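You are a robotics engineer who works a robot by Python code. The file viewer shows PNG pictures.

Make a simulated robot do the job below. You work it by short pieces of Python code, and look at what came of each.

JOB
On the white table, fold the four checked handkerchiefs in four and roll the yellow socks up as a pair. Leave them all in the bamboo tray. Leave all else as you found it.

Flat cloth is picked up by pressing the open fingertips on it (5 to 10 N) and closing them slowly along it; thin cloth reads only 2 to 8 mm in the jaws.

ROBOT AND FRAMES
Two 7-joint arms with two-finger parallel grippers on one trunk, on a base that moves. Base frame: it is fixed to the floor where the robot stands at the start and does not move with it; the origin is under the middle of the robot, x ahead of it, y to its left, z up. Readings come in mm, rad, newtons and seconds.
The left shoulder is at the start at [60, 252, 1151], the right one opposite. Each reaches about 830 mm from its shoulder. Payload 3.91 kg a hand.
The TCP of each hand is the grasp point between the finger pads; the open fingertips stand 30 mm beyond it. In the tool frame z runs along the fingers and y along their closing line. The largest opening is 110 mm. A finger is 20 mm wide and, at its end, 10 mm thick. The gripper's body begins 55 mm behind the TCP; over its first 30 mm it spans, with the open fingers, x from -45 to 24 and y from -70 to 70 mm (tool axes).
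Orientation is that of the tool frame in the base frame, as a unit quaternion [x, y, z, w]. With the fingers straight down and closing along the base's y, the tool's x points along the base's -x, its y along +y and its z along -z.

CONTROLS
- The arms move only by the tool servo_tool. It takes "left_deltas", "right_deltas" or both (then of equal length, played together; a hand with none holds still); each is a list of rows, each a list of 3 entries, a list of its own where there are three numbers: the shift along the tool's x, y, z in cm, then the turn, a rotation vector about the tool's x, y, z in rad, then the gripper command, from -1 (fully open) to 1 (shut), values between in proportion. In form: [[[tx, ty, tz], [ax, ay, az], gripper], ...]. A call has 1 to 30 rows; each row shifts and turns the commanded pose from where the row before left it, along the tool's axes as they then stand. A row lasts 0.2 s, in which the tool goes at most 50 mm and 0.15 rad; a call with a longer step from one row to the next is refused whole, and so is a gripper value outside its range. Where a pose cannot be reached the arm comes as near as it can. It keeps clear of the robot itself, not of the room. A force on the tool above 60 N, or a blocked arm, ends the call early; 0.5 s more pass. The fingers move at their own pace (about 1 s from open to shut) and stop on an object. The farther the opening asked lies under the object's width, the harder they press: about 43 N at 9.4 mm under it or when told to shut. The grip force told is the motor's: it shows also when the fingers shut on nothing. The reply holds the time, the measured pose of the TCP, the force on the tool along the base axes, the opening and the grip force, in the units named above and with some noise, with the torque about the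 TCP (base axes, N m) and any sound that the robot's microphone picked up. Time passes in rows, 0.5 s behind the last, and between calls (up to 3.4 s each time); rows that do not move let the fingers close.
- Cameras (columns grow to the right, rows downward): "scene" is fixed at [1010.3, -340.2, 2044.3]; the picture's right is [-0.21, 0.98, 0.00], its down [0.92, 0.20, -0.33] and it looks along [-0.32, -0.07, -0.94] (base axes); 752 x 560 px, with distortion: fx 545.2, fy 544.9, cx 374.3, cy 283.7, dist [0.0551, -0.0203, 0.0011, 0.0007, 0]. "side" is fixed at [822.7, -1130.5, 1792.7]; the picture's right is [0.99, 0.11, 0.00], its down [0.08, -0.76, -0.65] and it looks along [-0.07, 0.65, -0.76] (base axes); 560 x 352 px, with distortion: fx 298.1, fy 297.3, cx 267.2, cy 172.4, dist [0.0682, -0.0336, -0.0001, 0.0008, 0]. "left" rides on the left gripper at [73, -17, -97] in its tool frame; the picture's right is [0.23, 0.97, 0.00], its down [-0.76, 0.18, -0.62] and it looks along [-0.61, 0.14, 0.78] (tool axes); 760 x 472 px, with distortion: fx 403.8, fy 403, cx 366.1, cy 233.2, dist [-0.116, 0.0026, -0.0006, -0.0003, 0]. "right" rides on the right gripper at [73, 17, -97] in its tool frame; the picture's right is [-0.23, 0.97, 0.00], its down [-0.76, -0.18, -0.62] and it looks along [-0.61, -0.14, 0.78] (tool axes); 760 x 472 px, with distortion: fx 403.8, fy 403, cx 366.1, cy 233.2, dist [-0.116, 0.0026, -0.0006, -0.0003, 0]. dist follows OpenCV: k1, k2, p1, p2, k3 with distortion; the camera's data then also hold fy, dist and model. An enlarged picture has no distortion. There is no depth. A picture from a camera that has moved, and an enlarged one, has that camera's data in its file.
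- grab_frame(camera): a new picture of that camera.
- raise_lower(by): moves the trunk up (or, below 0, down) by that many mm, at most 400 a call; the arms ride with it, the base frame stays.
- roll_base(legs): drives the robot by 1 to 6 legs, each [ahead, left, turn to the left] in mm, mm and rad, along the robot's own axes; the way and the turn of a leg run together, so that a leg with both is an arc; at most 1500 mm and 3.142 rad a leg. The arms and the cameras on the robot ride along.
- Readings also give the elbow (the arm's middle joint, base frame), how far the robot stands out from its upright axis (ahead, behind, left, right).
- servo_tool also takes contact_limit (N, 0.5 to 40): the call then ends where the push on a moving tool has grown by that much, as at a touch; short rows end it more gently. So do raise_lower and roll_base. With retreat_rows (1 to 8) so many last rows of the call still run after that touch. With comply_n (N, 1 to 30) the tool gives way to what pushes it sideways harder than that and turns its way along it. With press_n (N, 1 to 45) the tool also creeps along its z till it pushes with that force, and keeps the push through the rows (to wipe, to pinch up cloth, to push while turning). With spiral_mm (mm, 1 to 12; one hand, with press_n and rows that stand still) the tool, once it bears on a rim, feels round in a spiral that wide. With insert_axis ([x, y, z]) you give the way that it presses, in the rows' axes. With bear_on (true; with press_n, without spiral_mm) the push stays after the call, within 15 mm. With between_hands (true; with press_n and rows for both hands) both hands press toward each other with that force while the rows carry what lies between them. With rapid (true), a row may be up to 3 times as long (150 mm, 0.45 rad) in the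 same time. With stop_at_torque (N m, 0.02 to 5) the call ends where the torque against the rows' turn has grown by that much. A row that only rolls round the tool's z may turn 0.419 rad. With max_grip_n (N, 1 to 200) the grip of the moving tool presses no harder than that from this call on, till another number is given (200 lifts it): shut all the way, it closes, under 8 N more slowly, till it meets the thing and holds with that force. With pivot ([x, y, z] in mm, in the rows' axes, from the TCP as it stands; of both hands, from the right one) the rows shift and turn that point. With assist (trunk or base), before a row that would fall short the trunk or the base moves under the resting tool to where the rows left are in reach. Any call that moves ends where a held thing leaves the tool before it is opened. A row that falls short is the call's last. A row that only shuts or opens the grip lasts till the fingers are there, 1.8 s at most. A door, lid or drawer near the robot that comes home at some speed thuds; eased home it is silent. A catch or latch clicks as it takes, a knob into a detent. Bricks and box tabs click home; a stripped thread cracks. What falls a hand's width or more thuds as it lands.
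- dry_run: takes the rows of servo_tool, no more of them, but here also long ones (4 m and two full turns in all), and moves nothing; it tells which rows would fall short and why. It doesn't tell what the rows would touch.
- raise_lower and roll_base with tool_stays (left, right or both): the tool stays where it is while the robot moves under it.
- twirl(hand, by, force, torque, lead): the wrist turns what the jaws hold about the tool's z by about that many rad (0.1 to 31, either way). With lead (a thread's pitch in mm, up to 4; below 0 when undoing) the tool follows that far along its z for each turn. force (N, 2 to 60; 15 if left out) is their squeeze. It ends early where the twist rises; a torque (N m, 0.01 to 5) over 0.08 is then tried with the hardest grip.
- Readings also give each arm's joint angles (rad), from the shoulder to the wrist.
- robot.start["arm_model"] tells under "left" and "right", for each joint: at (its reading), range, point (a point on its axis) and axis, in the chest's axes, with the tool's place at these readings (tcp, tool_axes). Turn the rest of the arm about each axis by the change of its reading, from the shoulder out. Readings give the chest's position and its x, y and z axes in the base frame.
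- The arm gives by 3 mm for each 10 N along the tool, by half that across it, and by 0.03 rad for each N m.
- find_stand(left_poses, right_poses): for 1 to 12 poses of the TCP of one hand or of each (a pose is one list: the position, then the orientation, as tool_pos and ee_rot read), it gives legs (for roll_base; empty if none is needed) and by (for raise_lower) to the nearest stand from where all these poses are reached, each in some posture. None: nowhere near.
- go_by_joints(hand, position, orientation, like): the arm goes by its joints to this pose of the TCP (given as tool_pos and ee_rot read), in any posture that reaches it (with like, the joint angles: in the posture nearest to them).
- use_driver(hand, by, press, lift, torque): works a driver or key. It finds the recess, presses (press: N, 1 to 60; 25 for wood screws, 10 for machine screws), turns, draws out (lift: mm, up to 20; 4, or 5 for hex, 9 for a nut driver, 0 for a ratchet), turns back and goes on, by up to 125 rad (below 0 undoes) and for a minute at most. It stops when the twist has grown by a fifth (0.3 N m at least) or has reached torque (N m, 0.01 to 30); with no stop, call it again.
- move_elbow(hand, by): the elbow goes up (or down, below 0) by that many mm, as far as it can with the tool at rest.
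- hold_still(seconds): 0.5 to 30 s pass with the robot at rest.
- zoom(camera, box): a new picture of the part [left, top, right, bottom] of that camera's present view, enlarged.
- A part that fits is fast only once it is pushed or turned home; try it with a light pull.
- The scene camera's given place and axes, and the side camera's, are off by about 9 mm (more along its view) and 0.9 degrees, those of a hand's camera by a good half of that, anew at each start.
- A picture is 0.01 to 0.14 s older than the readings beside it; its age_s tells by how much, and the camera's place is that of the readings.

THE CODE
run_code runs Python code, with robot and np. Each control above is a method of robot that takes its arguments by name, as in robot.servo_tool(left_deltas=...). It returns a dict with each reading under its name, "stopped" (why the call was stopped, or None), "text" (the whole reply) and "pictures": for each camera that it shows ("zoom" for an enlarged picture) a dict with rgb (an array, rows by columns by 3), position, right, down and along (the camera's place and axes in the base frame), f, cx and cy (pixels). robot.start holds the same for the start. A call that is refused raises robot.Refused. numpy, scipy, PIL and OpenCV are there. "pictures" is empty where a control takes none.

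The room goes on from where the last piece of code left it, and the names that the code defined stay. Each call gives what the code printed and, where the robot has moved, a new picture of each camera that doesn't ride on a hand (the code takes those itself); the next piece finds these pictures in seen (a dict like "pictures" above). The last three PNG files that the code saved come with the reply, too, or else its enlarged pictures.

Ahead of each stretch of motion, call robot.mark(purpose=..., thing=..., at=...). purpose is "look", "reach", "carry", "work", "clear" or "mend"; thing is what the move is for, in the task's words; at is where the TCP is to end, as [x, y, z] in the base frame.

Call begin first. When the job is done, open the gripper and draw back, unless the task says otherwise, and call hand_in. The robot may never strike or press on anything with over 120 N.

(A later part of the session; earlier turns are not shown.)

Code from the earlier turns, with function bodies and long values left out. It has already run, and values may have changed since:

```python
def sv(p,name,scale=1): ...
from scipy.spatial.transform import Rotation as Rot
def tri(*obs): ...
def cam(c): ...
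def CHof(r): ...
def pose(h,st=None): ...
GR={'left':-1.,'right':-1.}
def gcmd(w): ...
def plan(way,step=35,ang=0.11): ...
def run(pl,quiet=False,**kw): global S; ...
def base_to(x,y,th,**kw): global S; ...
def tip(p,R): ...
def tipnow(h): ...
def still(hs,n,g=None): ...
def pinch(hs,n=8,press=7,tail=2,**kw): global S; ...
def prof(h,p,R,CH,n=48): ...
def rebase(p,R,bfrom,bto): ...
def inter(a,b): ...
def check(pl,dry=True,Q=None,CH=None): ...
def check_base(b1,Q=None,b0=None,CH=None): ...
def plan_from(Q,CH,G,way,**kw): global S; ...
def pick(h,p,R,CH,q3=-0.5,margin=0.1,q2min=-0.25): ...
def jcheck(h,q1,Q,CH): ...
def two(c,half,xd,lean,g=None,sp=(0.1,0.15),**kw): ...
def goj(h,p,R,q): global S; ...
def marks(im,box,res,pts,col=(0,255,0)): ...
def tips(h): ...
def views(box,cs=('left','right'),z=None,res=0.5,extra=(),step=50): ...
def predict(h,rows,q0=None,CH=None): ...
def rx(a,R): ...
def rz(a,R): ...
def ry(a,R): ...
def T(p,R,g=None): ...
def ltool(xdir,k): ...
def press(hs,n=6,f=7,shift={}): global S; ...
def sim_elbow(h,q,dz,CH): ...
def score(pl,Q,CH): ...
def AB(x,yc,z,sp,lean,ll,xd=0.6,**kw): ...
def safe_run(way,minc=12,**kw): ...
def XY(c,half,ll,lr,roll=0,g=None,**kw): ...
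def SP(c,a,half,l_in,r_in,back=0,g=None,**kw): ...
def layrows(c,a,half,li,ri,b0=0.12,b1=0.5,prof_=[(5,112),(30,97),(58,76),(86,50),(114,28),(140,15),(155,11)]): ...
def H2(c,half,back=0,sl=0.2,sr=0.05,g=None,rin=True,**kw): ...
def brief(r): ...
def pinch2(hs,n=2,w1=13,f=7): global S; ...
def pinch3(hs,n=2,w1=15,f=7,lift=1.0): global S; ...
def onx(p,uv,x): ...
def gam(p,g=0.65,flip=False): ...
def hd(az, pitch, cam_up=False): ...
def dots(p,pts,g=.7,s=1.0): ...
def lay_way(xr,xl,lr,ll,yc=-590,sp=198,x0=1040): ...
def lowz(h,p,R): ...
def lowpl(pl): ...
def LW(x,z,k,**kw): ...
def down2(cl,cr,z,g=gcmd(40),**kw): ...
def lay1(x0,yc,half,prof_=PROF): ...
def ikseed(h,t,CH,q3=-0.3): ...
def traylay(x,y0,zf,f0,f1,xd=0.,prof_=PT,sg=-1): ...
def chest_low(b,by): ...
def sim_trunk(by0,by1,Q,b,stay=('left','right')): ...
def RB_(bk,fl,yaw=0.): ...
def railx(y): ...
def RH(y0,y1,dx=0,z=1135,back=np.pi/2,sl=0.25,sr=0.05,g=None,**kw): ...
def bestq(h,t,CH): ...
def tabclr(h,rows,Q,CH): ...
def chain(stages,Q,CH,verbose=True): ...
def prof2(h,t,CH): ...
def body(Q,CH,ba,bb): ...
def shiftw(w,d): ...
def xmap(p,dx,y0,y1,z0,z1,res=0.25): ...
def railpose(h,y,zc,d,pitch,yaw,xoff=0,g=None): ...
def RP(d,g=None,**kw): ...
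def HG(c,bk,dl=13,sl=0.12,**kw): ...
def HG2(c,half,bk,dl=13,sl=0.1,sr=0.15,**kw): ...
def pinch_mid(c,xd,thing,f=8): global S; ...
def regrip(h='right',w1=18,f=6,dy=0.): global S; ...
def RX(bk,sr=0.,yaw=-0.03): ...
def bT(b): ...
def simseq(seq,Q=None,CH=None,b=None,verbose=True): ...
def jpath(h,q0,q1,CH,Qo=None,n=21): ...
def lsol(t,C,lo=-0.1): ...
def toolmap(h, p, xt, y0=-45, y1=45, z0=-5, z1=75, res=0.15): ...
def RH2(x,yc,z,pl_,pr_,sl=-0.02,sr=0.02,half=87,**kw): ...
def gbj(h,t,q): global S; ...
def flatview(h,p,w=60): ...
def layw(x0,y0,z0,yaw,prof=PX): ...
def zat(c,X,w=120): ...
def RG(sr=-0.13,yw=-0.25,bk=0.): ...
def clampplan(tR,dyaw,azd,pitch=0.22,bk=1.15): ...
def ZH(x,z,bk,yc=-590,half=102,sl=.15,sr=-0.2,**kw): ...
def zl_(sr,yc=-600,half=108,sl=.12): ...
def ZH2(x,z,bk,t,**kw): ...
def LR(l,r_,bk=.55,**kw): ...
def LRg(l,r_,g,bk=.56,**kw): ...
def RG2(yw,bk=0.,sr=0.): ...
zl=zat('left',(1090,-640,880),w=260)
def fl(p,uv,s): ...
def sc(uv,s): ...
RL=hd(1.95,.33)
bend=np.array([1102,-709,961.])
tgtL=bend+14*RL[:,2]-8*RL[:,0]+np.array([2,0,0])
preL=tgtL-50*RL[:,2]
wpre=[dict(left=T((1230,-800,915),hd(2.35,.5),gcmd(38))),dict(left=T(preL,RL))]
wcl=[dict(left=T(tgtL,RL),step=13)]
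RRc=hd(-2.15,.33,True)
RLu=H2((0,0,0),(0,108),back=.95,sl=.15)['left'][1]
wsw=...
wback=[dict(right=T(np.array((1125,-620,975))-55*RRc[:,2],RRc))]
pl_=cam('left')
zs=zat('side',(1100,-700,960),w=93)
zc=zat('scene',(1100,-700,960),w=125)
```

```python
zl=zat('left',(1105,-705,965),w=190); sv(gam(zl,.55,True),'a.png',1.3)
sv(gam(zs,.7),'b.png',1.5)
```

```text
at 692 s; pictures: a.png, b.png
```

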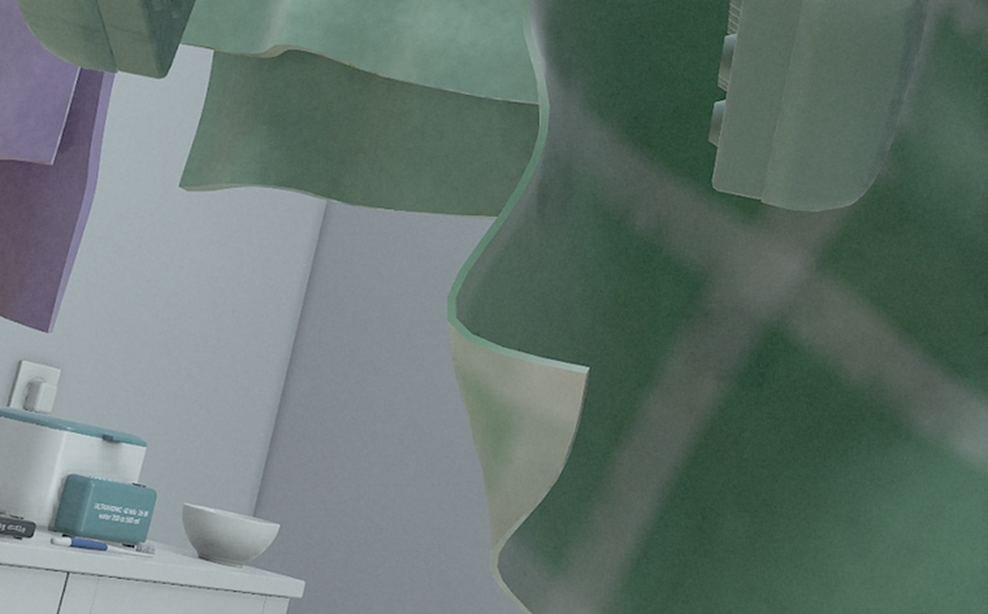

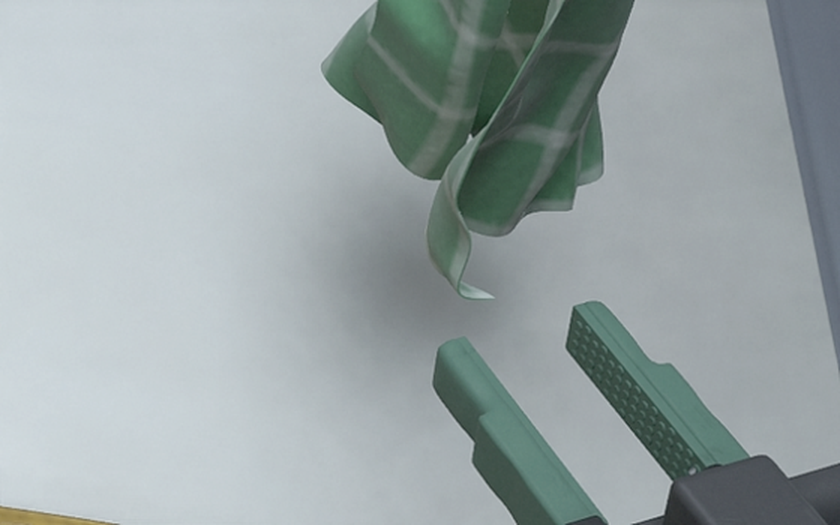

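```python
tl=tipnow('left'); RLn=pose('left')[1]
for nm,a,b_,c in [('tip',(384,408),(495,297),(588,369)),('bend',(395,357),(460,287),(452,315)),('far hem',None,(470,240),(545,110)),('long hem',None,(427,240),(495,560))]:
    ob=[(zs,sc(b_,1.5)),(zl,fl(zl,c,1.3))]+([(zc,sc(a,1.2))] if a else [])
    X,e=tri(*ob); print(nm,X.round(),e,'tool',(RLn.T@(X-tl)).round())
    if a: X,e=tri(*ob[1:]); print('    left+scene',X.round(),e,'tool',(RLn.T@(X-tl)).round())
```

```text
tip [1120. -711.  961.] [2.3, 2.0, 0.5] tool [ 11. -13.  29.]
    left+scene [1119. -712.  960.] [0.7, 0.7] tool [ 12. -12.  29.]
bend [1107. -711.  964.] [2.9, 2.5, 0.4] tool [ 7. -2. 32.]
    left+scene [1106. -712.  963.] [0.9, 0.9] tool [ 9. -1. 32.]
far hem [1107. -703.  983.] [1.8, 1.8] tool [-13.  -5.  34.]
long hem [1104. -686.  946.] [3.5, 3.5] tool [16. -8. 61.]
at 692 s; pictures: none, as the robot has not moved
```

```python
RL2=RLn@Rot.from_rotvec([0,0,-.35]).as_matrix()
tg=tl+RLn@np.array([2.5,-4.5,56])
robot.mark(purpose='mend',thing='green checked handkerchief',at=[float(v) for v in T(tg,RL2)[0].round()])
r=safe_run([dict(left=T(tl+RLn@np.array([2.5,-4.5,24]),RL2),step=12),dict(left=T(tg,RL2),step=11)])
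zl=zat('left',tg,w=300); sv(gam(zl,.55,True),'a.png',1.3)
zs=zat('side',(1100,-700,960),w=93); sv(gam(zs,.7),'b.png',1.5)
```

```text
clear/err {'left': (52, 0)}
t 693.7 stopped: None {'stops so far': 1}
  left tip [1101.1 -688.3  960. ] F [-0.5, 0.1, -0.4] Mx_tool 0.06 w 36.6 g 0.0 elb [ 1401. -1070.   931.] q [ 1.09  0.2  -0.62  1.54  1.12 -0.86 -0.19] clr 76 fore-postG
  right tip [1129.7 -599.8 1114.2] F [0.2, -0.4, 0.2] Mx_tool -0.03 w 1.9 g 39.9 elb [1437. -319. 1113.] q [ 1.7   0.71 -1.01  2.06  0.78 -1.42  2.57] clr 34 fore-railW
at 694 s; pictures: scene, side, a.png, b.png
```

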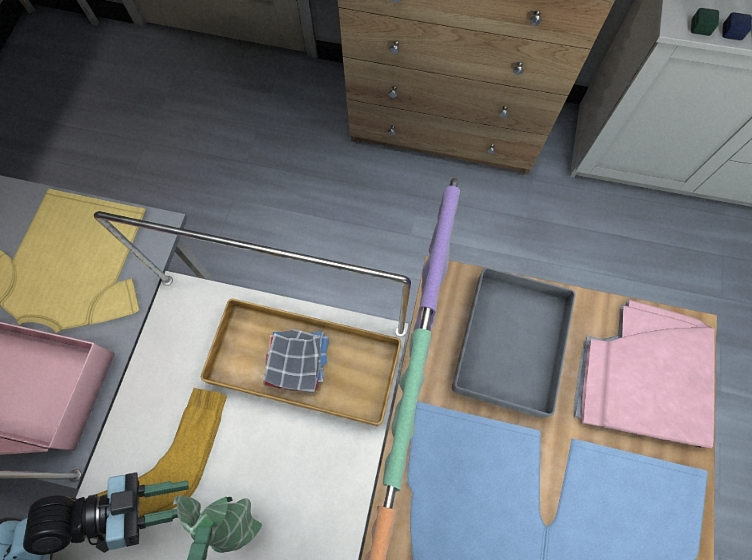

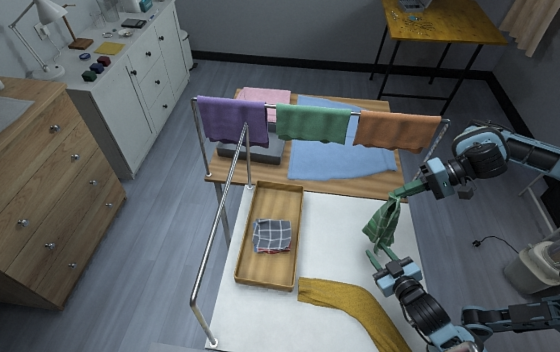

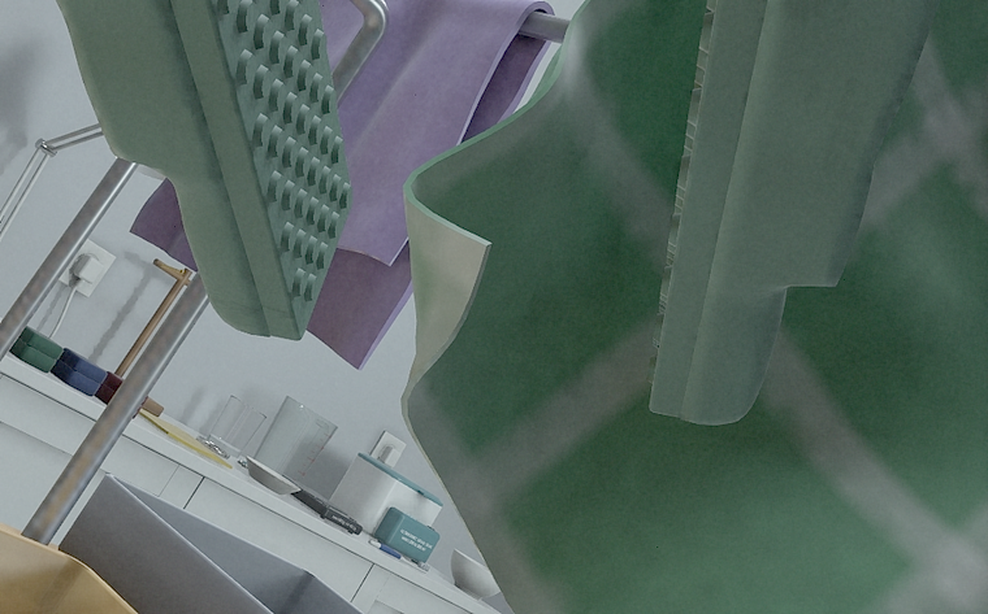

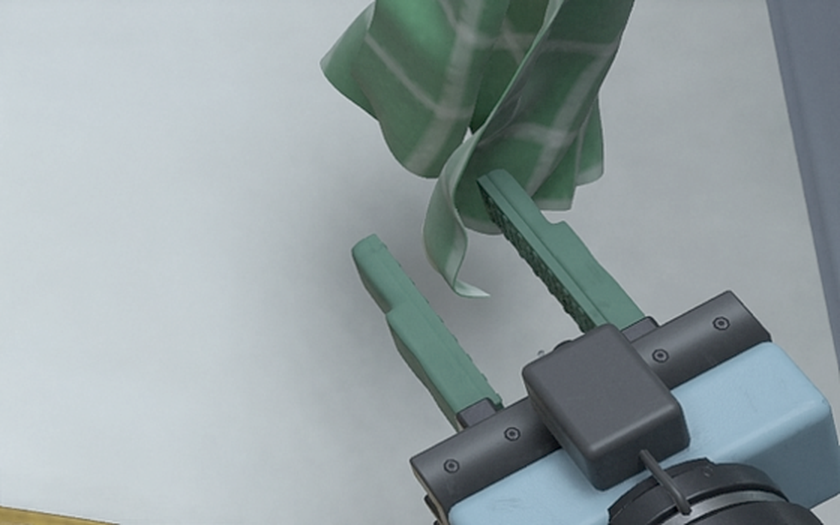

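```python
r=run(plan([dict(left=(None,None,gcmd(12)),n=3),dict(left=(None,None,1.),n=1),dict(left=(None,None,1.),n=3)]),max_grip_n=200)
pl_=cam('left'); zl=zat('left',tipnow('left'),w=300); sv(gam(zl,.55,True),'a.png',1.3)
sv(toolmap('left',zl,10,-45,45,-15,75),'c.png')
zs=zat('side',(1100,-700,960),w=93); sv(gam(zs,.7),'b.png',1.5)
```

```text
t 700.2 stopped: None {'stops so far': 1}
  left tip [1101.  -688.3  959.8] F [-0.3, 0.2, -0.5] Mx_tool 0.04 w 1.9 g 3.0 elb [ 1401. -1070.   931.] q [ 1.09  0.2  -0.62  1.54  1.12 -0.86 -0.19] clr 76 fore-postG
  right tip [1129.7 -599.7 1114.2] F [0.3, -0.4, 0.2] Mx_tool -0.03 w 1.9 g 40.0 elb [1437. -318. 1113.] q [ 1.7   0.71 -1.01  2.06  0.78 -1.42  2.57] clr 33 fore-railW
at 700 s; pictures: scene, side, a.png, c.png, b.png
```

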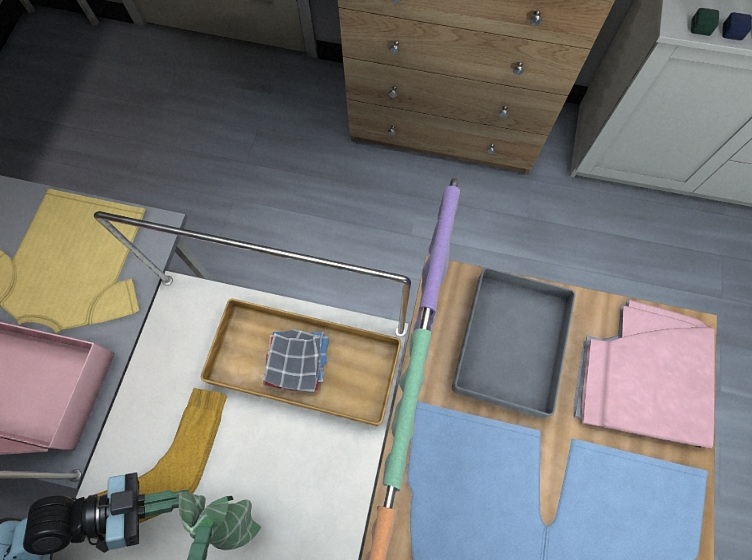

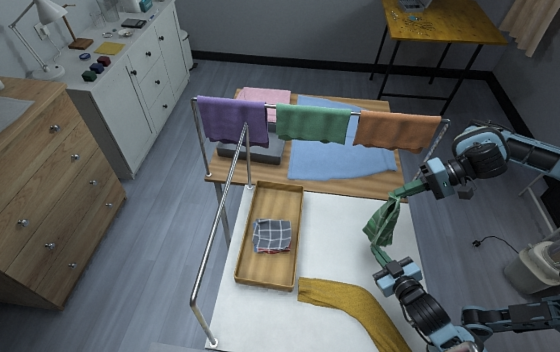

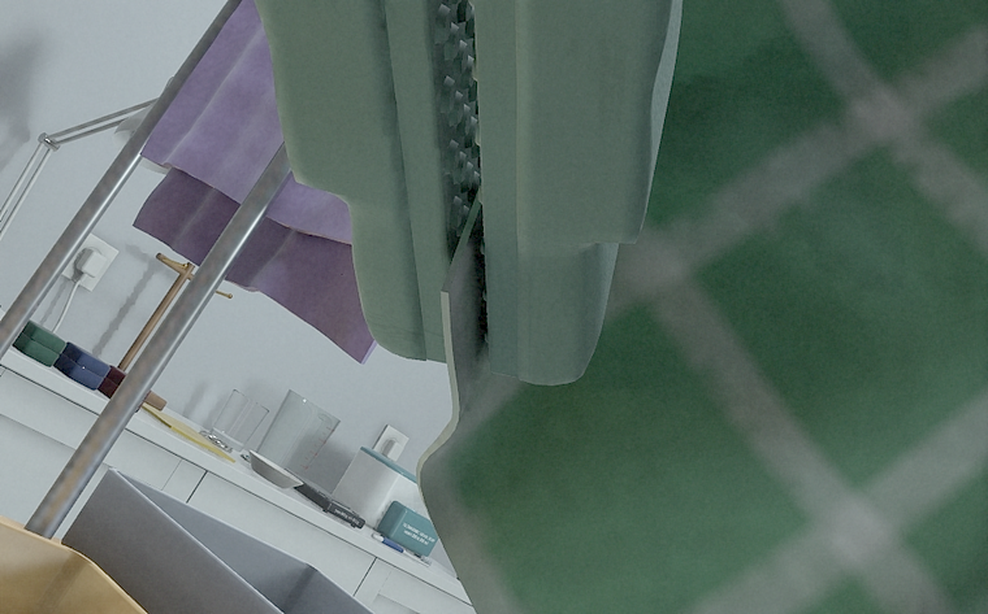

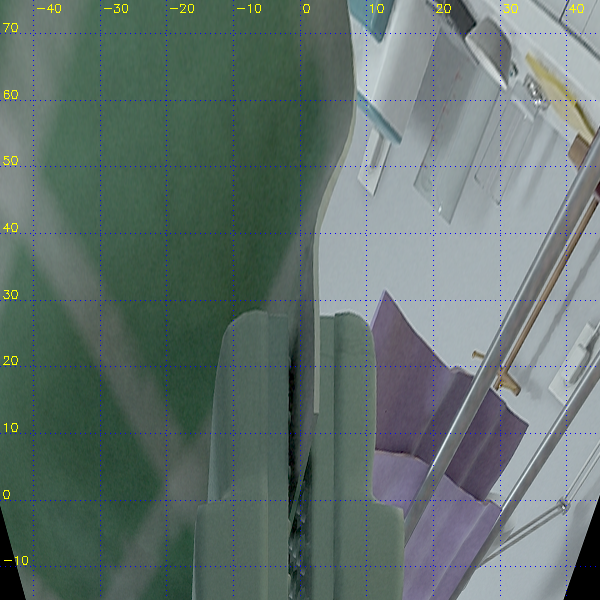

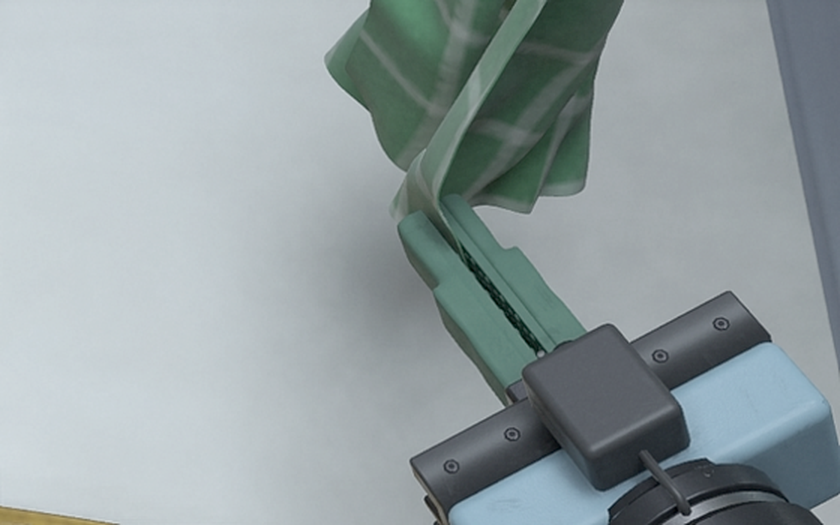

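```python
S=robot.move_elbow(hand='right',by=-130); brief(S)
```

```text
t 701.9 stopped: None {'stops so far': 1}
  left tip [1101.1 -688.1  959.7] F [-0.2, 0.4, -0.3] Mx_tool 0.01 w 1.9 g 2.7 elb [ 1401. -1070.   931.] q [ 1.09  0.2  -0.62  1.54  1.12 -0.85 -0.19] clr 76 fore-postG
  right tip [1130.  -599.6 1114.3] F [0.3, -0.5, 0.1] Mx_tool -0.05 w 1.9 g 40.1 elb [1422. -445.  982.] q [ 1.27  0.24 -0.38  2.06  0.42 -1.78  2.05] clr 87 elbow-postW
at 702 s; pictures: scene, side
```

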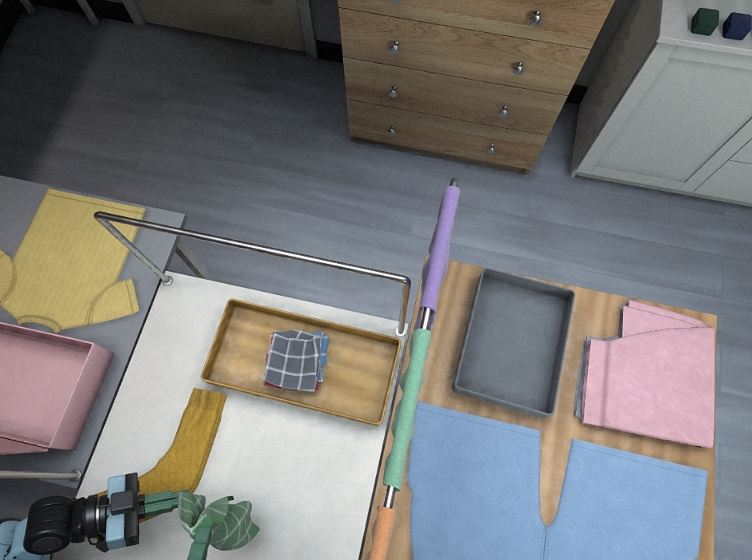

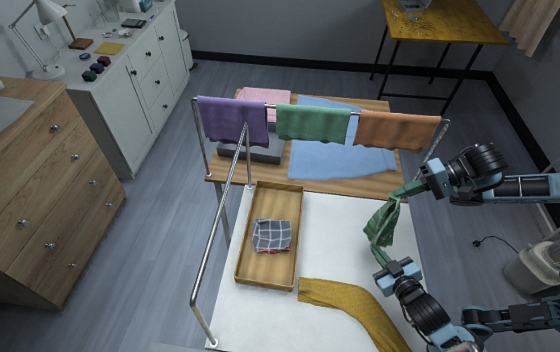

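```python
z3=[0,0,0]
S=robot.servo_tool(left_deltas=[[z3,z3,gcmd(3.6)],[z3,z3,1.],[z3,z3,1.],[z3,z3,1.]],max_grip_n=200); GR['left']=1.; brief(S)
zl=zat('left',tipnow('left'),w=300); sv(gam(zl,.55,True),'a.png',1.3)
```

```text
t 703.1 stopped: None {'stops so far': 1}
  left tip [1101.  -688.3  959.8] F [-0.2, 0.4, -0.3] Mx_tool 0.00 w 1.9 g 42.6 elb [ 1401. -1070.   931.] q [ 1.09  0.2  -0.62  1.54  1.12 -0.85 -0.19] clr 76 fore-postG
  right tip [1130.1 -600.  1114.6] F [0.3, -0.3, 0.1] Mx_tool -0.05 w 1.9 g 40.7 elb [1422. -445.  982.] q [ 1.27  0.25 -0.38  2.06  0.42 -1.78  2.05] clr 87 elbow-postW
at 703 s; pictures: scene, side, a.png
```

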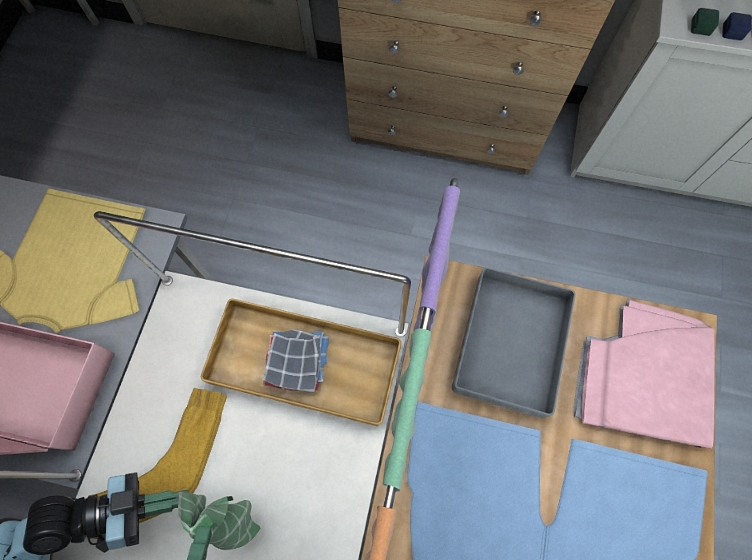

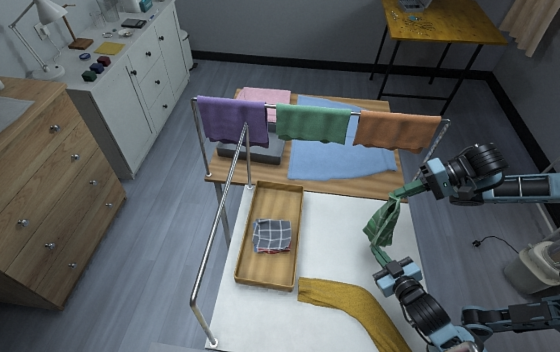

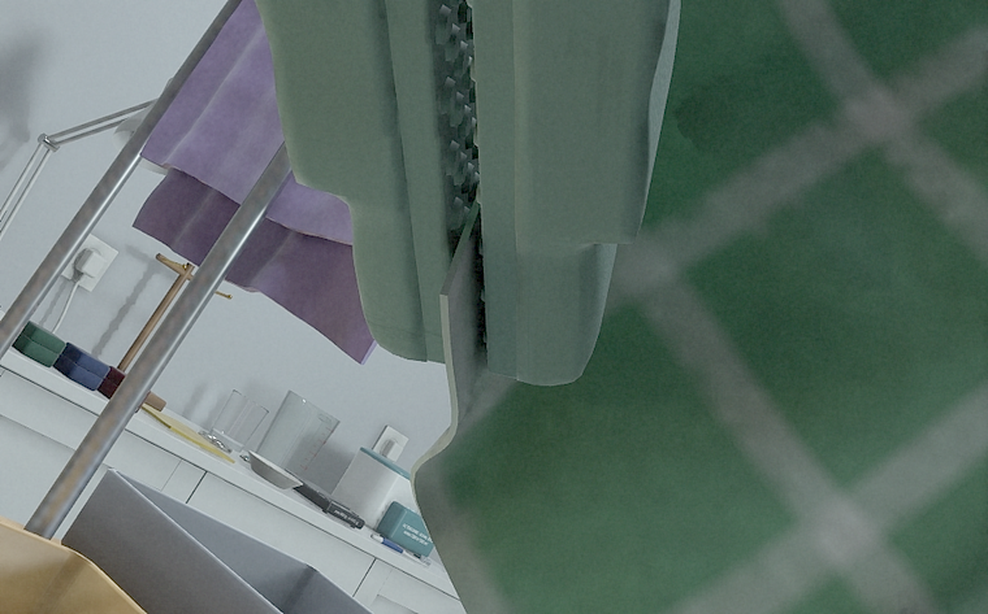

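```python
def mid(Ra,Rb,t=.5): return Ra@Rot.from_rotvec(t*Rot.from_matrix(Ra.T@Rb).as_rotvec()).as_matrix()
RLn=pose('left')[1]; RRn=pose('right')[1]
for az,bkL,slL in [(-2.15,.8,.15),(-2.3,.8,.15),(-2.3,.8,.35),(-2.15,.6,.4)]:
    RRc=hd(az,.33,True); RLu=H2((0,0,0),(0,108),back=bkL,sl=slL)['left'][1]
    pB=np.array((1140,-685,935.))
    wsw=[dict(left=T((1125,-770,1025),mid(RLn,RLu)),right=T((1140,-620,1020),mid(RRn,RRc))),dict(left=T((1150,-795,1085),RLu),right=T(pB,RRc))]
    wback=[dict(right=T(pB-50*RRc[:,2],RRc))]
    print(az,bkL,slL)
    Q1,_,_=simseq([('sw',wsw),('back',wback),('in',[dict(right=T(pB,RRc))]),('Z',[ZH(1200,252,.99)])])
```

```text
-2.15 0.8 0.15
sw       | l clr 75 fore-postG tab 134 err 0 q6min -1.80 q4 1.61-2.01 end q3 -1.08 q5 0.67 q7 -0.27 | r clr 93 fore-postW tab 134 err 0 q6min -1.77 q4 1.74-2.06 end q3 0.06 q5 0.95 q7 2.21 | apart 133 n 14
back     | r clr 75 wrist-towel tab 138 err 0 q6min -1.52 q4 1.80-1.85 end q3 0.12 q5 1.02 q7 2.26 | apart 175 n 2
in       | r clr 96 wrist-towel tab 134 err 0 q6min -1.47 q4 1.74-1.80 end q3 0.06 q5 0.95 q7 2.21 | apart 162 n 2
Z        | l clr 117 fore-postG tab 234 err 0 q6min -1.85 q4 1.97-2.02 end q3 -1.36 q5 0.30 q7 -0.06 | r clr 72 wrist-postW tab 146 err 0 q6min -1.59 q4 1.81-2.30 end q3 0.01 q5 0.65 q7 1.82 | apart 113 n 12
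-2.3 0.8 0.15
sw       | l clr 75 fore-postG tab 134 err 0 q6min -1.80 q4 1.61-2.01 end q3 -1.08 q5 0.67 q7 -0.27 | r clr 96 elbow-postW tab 131 err 0 q6min -1.76 q4 1.85-2.06 end q3 0.02 q5 0.82 q7 2.32 | apart 128 n 14
back     | r clr 100 wrist-towel tab 173 err 0 q6min -1.41 q4 1.92-1.98 end q3 0.09 q5 0.88 q7 2.36 | apart 161 n 2
in       | r clr 117 wrist-towel tab 131 err 0 q6min -1.37 q4 1.85-1.92 end q3 0.02 q5 0.82 q7 2.32 | apart 151 n 2
Z        | l clr 117 fore-postG tab 234 err 0 q6min -1.85 q4 1.97-2.02 end q3 -1.36 q5 0.30 q7 -0.06 | r clr 72 wrist-railW tab 180 err 0 q6min -1.56 q4 1.90-2.30 end q3 -0.01 q5 0.66 q7 1.84 | apart 110 n 12
-2.3 0.8 0.35
sw       | l clr 73 wrist-postG tab 133 err 0 q6min -1.60 q4 1.60-2.07 end q3 -0.96 q5 0.72 q7 -0.37 | r clr 96 elbow-postW tab 131 err 0 q6min -1.76 q4 1.85-2.06 end q3 0.02 q5 0.82 q7 2.32 | apart 137 n 14
back     | r clr 100 wrist-towel tab 173 err 0 q6min -1.41 q4 1.92-1.98 end q3 0.09 q5 0.88 q7 2.36 | apart 180 n 2
in       | r clr 117 wrist-towel tab 131 err 0 q6min -1.37 q4 1.85-1.92 end q3 0.02 q5 0.82 q7 2.32 | apart 168 n 2
Z        | l clr 113 hand-postG tab 222 err 0 q6min -1.86 q4 1.97-2.08 end q3 -1.33 q5 0.26 q7 -0.10 | r clr 72 wrist-railW tab 180 err 0 q6min -1.56 q4 1.90-2.30 end q3 -0.01 q5 0.66 q7 1.84 | apart 115 n 12
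-2.15 0.6 0.4
sw       | l clr 63 wrist-postG tab 135 err 0 q6min -1.61 q4 1.60-1.95 end q3 -0.90 q5 0.96 q7 -0.40 | r clr 93 fore-postW tab 134 err 0 q6min -1.76 q4 1.74-2.06 end q3 0.06 q5 0.95 q7 2.21 | apart 142 n 12
back     | r clr 75 wrist-towel tab 138 err 0 q6min -1.51 q4 1.80-1.85 end q3 0.12 q5 1.02 q7 2.26 | apart 203 n 2
in       | r clr 96 wrist-towel tab 134 err 0 q6min -1.47 q4 1.74-1.80 end q3 0.06 q5 0.95 q7 2.21 | apart 189 n 2
Z        | l clr 97 hand-postG tab 233 err 0 q6min -1.85 q4 1.97-2.03 end q3 -1.36 q5 0.30 q7 -0.06 | r clr 72 wrist-postW tab 146 err 0 q6min -1.59 q4 1.81-2.30 end q3 0.01 q5 0.65 q7 1.82 | apart 116 n 12
at 703 s; pictures: none, as the robot has not moved
```

```python
RRc=hd(-2.2,.33,True); RLu=H2((0,0,0),(0,108),back=.8,sl=.15)['left'][1]
pB=np.array((1135,-690,935.))
wsw=[dict(left=T((1128,-785,1030),mid(RLn,RLu)),right=T((1138,-605,1020),mid(RRn,RRc))),dict(left=T((1150,-795,1085),RLu),right=T(pB,RRc))]
robot.mark(purpose='mend',thing='green checked handkerchief',at=[float(v) for v in T(pB-55*RRc[:,2],RRc)[0].round()])
pl=plan(wsw); check(pl)
r=safe_run(wsw)
if r and not r['stopped']:
    r=safe_run([dict(right=(None,None,gcmd(30)),n=3),dict(right=T(pB-55*RRc[:,2],RRc,gcmd(37)),step=16)])
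pr=cam('right'); sv(gam(pr,.6),'a.png',1.3)
zs=zat('side',(1130,-740,960),w=140); sv(gam(zs,.7),'b.png',1.5)
zc=zat('scene',(1120,-720,940),w=160); sv(gam(zc,.8),'c.png',1.2)
```

```text
left 14 rows; min clear 74 fore-postG @1; max err 0; end q [ 1.71  0.36 -1.08  2.01  0.67 -1.8  -0.27] elb [ 1311. -1106.  1102.]
right 14 rows; min clear 85 fore-postW @6; max err 0; end q [ 0.76 -0.12  0.04  1.76  0.9  -1.38  2.24] elb [1532. -565.  873.]
  arms apart 144 @2
dry: every row is in reach
clear/err {'left': (74, 0), 'right': (85, 0)}
t 706.3 stopped: None {'stops so far': 1}
  left tip [1149.5 -794.8 1085.6] F [-0.3, 0.4, -0.7] Mx_tool 0.03 w 1.9 g 42.7 elb [ 1311. -1105.  1100.] q [ 1.71  0.36 -1.07  2.01  0.67 -1.8  -0.27] clr 114 fore-postG
  right tip [1134.5 -689.8  935.3] F [-0.1, -0.5, 0.6] Mx_tool -0.06 w 1.9 g 39.7 elb [1532. -566.  873.] q [ 0.77 -0.12  0.05  1.76  0.9  -1.38  2.24] clr 128 wrist-towel
clear/err {'right': (83, 0)}
t 708.8 stopped: None {'stops so far': 1}
  left tip [1149.4 -794.9 1085.3] F [-0.2, 0.2, -0.3] Mx_tool 0.04 w 1.9 g 42.9 elb [ 1311. -1105.  1100.] q [ 1.71  0.36 -1.07  2.01  0.67 -1.8  -0.27] clr 114 fore-postG
  right tip [1166.  -648.   952.3] F [0.0, -0.4, 0.2] Mx_tool -0.11 w 37.0 g 0.0 elb [1545. -543.  865.] q [ 0.73 -0.06  0.11  1.9   0.97 -1.49  2.29] clr 84 wrist-towel
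at 710 s; pictures: scene, side, a.png, b.png, c.png
```

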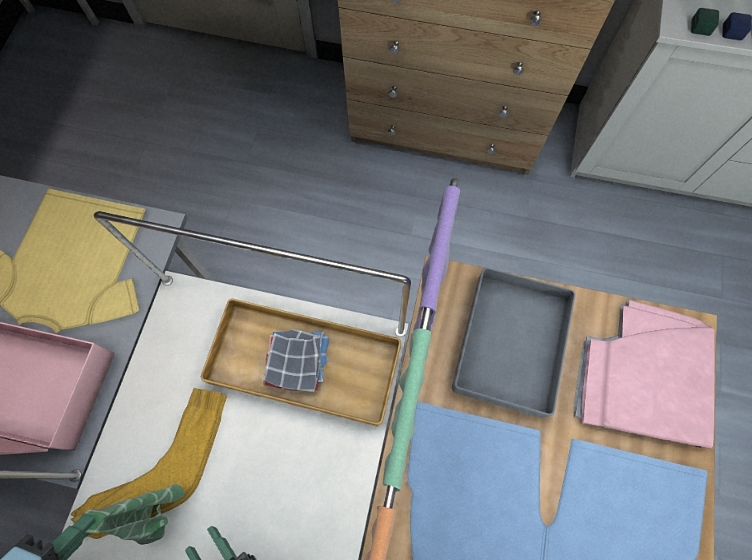

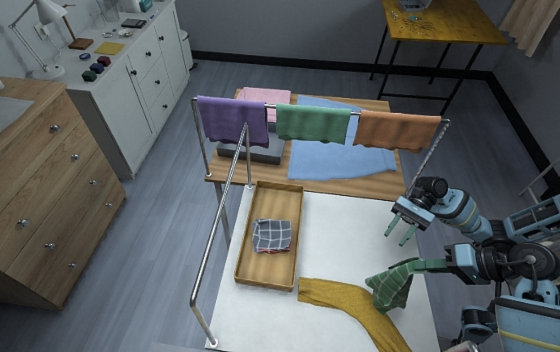

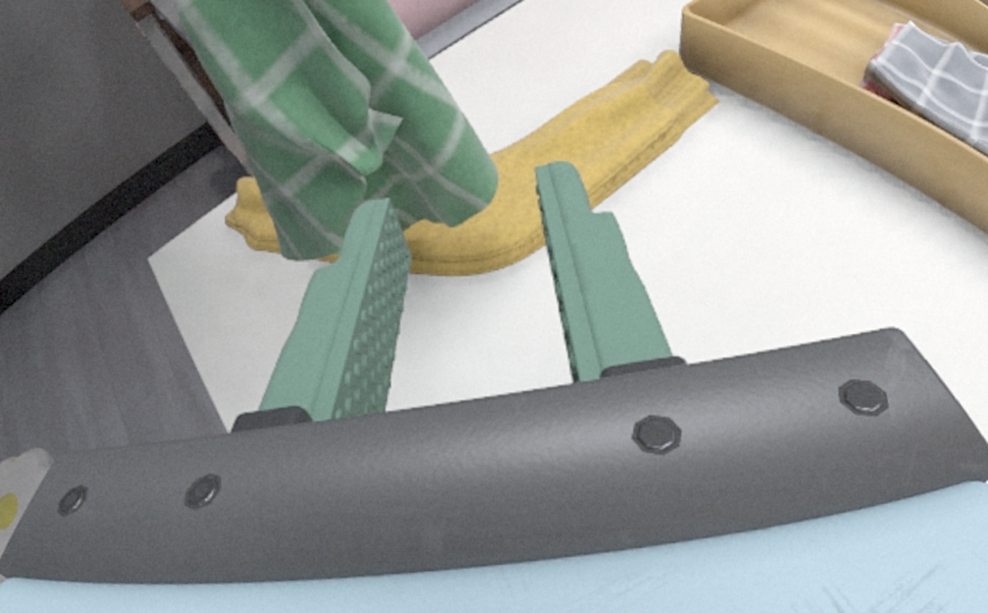

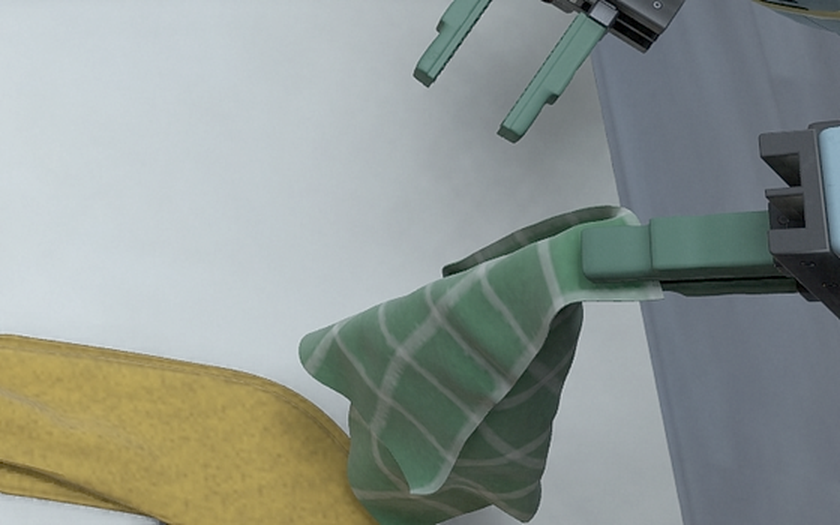

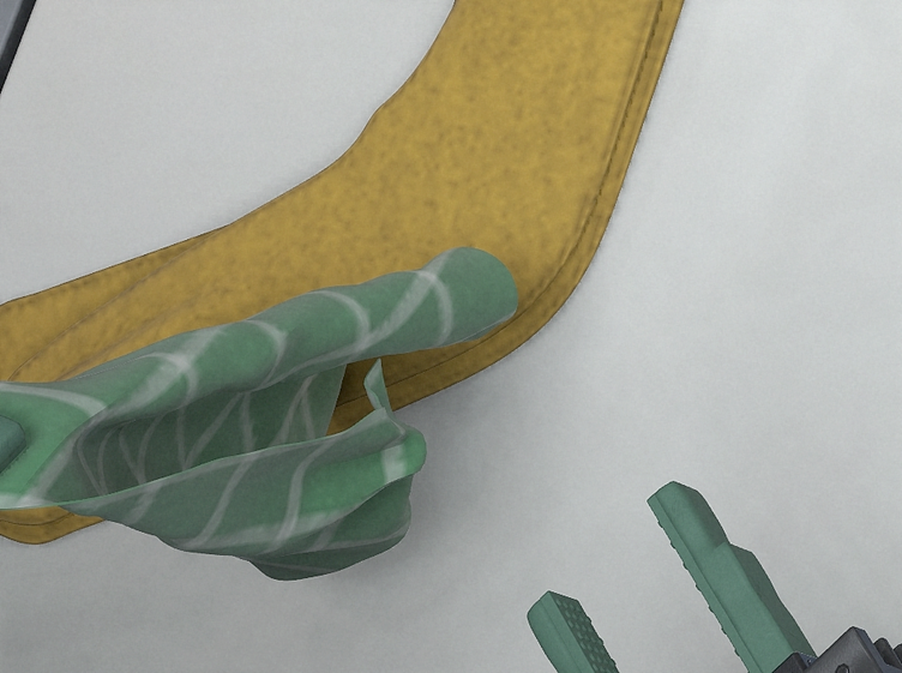

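```python
Bt,e=tri((zc,sc((380,358),1.2)),(pr,sc((403,117),1.3))); print(Bt.round(),e)
zr=zat('right',Bt+[15,0,0],w=170); sv(gam(zr,.6),'a.png',1.3)
zc=zat('scene',Bt+[15,0,0],w=110); sv(gam(zc,.7),'b.png',1.2)
zl=zat('left',Bt,w=400); sv(dots(zl,[Bt],g=.55,s=1.3),'c.png')
```

```text
[1128. -754.  910.] [0.4, 0.4]
at 710 s; pictures: a.png, b.png, c.png
```

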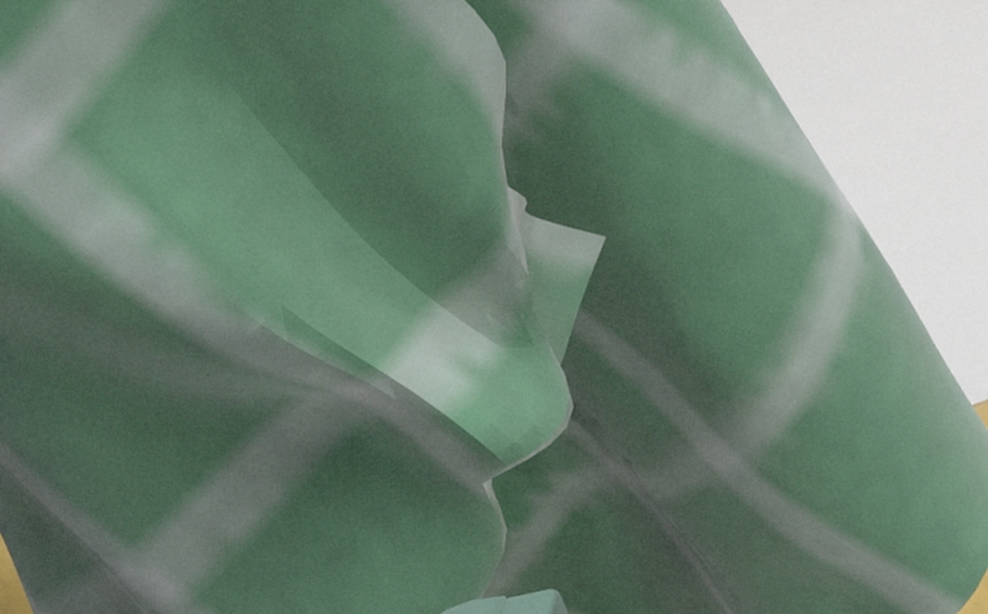

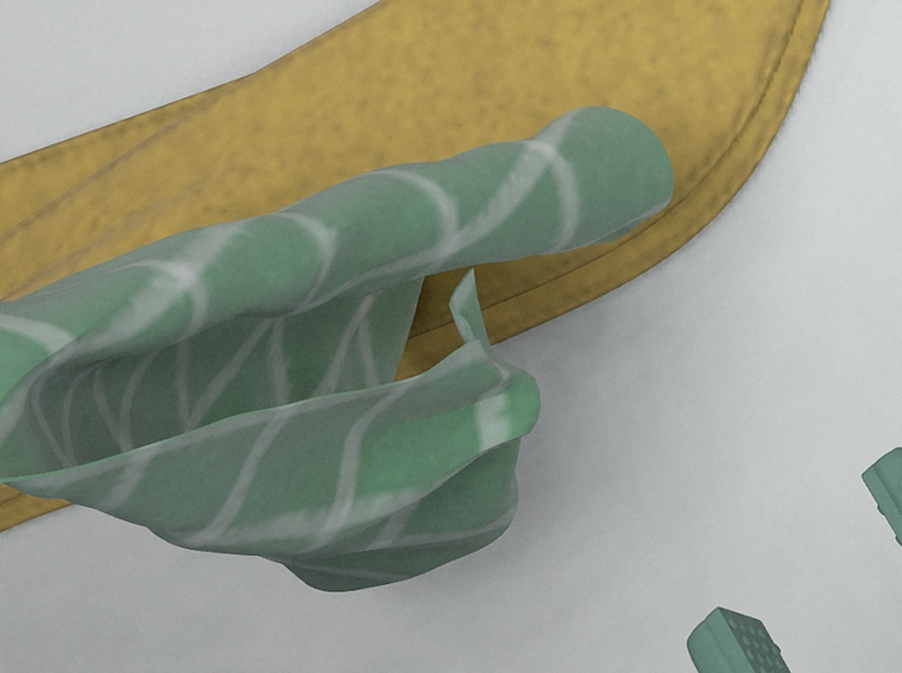

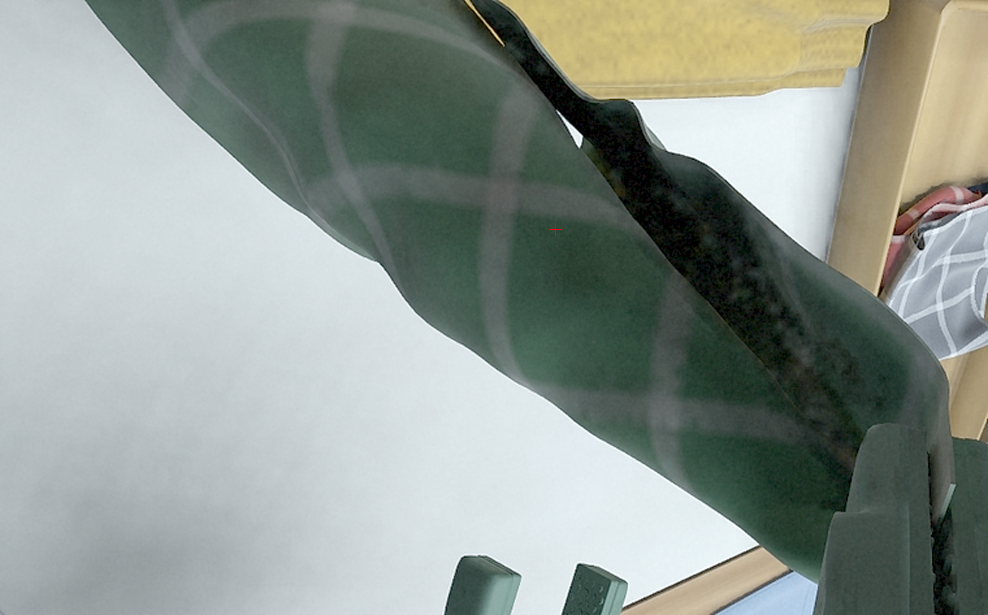

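```python
RLn=pose('left')[1]
for az,pt in [(2.6,.35),(2.75,.35),(2.6,.5)]:
    RL3=hd(az,pt,True)
    wr=[dict(left=T((1160,-775,1135),RL3),ang=.13)]
    pB=np.array((1172,-745,925.))
    Q1,_,_=simseq([('roll',wr),('in',[dict(right=T(pB,RRc))]),('up',[dict(left=T((1180,-750,1095),mid(RL3,ZH(1200,252,.99)['left'][1])),right=T((1190,-590,985),mid(RRc,ZH(1200,252,.99)['right'][1])))]),('Z',[ZH(1200,252,.99)])])
```

```text
roll     | l clr 115 fore-postG tab 268 err 0 q6min -1.79 q4 2.03-2.23 end q3 -1.58 q5 0.51 q7 -1.72 | apart 174 n 15
in       | r clr 117 wrist-towel tab 156 err 0 q6min -1.44 q4 1.89-1.90 end q3 -0.14 q5 0.83 q7 2.35 | apart 119 n 3
up       | l clr 138 hand-postG tab 286 err 0 q6min -1.65 q4 2.20-2.23 end q3 -1.40 q5 0.33 q7 -0.91 | r clr 89 wrist-postW tab 168 err 0 q6min -1.51 q4 1.93-2.16 end q3 -0.06 q5 0.80 q7 2.20 | apart 103 n 9
Z        | l clr 130 elbow-postG tab 191 err 0 q6min -1.88 q4 1.97-2.18 end q3 -1.24 q5 0.16 q7 -0.23 | r clr 72 wrist-railW tab 284 err 0 q6min -1.53 q4 2.18-2.30 end q3 -0.05 q5 0.68 q7 1.90 | apart 105 n 9
roll     | l clr 115 fore-postG tab 268 err 0 q6min -1.80 q4 2.02-2.22 end q3 -1.60 q5 0.49 q7 -1.60 | apart 165 n 15
in       | r clr 117 wrist-towel tab 156 err 0 q6min -1.44 q4 1.89-1.90 end q3 -0.14 q5 0.83 q7 2.35 | apart 109 n 3
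up       | l clr 137 elbow-postG tab 297 err 0 q6min -1.73 q4 2.16-2.22 end q3 -1.42 q5 0.37 q7 -0.85 | r clr 89 wrist-postW tab 168 err 0 q6min -1.51 q4 1.93-2.16 end q3 -0.06 q5 0.80 q7 2.20 | apart 94 n 9
Z        | l clr 126 elbow-postG tab 200 err 0 q6min -1.88 q4 1.97-2.14 end q3 -1.26 q5 0.19 q7 -0.19 | r clr 72 wrist-railW tab 284 err 0 q6min -1.53 q4 2.18-2.30 end q3 -0.05 q5 0.68 q7 1.90 | apart 102 n 9
roll     | l clr 115 fore-postG tab 268 err 0 q6min -1.78 q4 2.02-2.16 end q3 -1.47 q5 0.75 q7 -1.88 | apart 178 n 15
in       | r clr 117 wrist-towel tab 156 err 0 q6min -1.44 q4 1.89-1.90 end q3 -0.14 q5 0.83 q7 2.35 | apart 127 n 3
up       | l clr 131 fore-postG tab 290 err 0 q6min -1.62 q4 2.17-2.19 end q3 -1.35 q5 0.44 q7 -0.95 | r clr 89 wrist-postW tab 168 err 0 q6min -1.51 q4 1.93-2.16 end q3 -0.06 q5 0.80 q7 2.20 | apart 108 n 9
Z        | l clr 130 elbow-postG tab 195 err 0 q6min -1.88 q4 1.97-2.16 end q3 -1.25 q5 0.17 q7 -0.21 | r clr 72 wrist-railW tab 284 err 0 q6min -1.53 q4 2.18-2.30 end q3 -0.05 q5 0.68 q7 1.90 | apart 108 n 9
at 710 s; pictures: none, as the robot has not moved
```

```python
RL3=hd(2.6,.4,True)
robot.mark(purpose='mend',thing='green checked handkerchief',at=[float(v) for v in T((1160,-775,1135),RL3)[0].round()])
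r=safe_run([dict(left=T((1160,-775,1135),RL3),ang=.13)])
pr=cam('right'); sv(gam(pr,.6),'a.png',1.3)
zs=zat('side',(1150,-760,980),w=140); sv(gam(zs,.7),'b.png',1.5)
zc=zat('scene',(1130,-740,940),w=160); sv(gam(zc,.8),'c.png',1.2)
```

```text
clear/err {'left': (116, 0)}
t 713.9 stopped: None {'stops so far': 1}
  left tip [1160.1 -774.9 1134.7] F [-0.2, 0.3, -0.5] Mx_tool 0.04 w 1.9 g 42.9 elb [ 1332. -1187.  1205.] q [ 2.09  0.64 -1.52  2.21  0.6  -1.19 -1.79] clr 131 hand-postG
  right tip [1165.5 -647.9  952.2] F [0.0, -0.5, 0.2] Mx_tool -0.10 w 37.0 g 0.0 elb [1545. -543.  866.] q [ 0.73 -0.06  0.11  1.89  0.97 -1.49  2.29] clr 83 wrist-towel
at 715 s; pictures: scene, side, a.png, b.png, c.png
```

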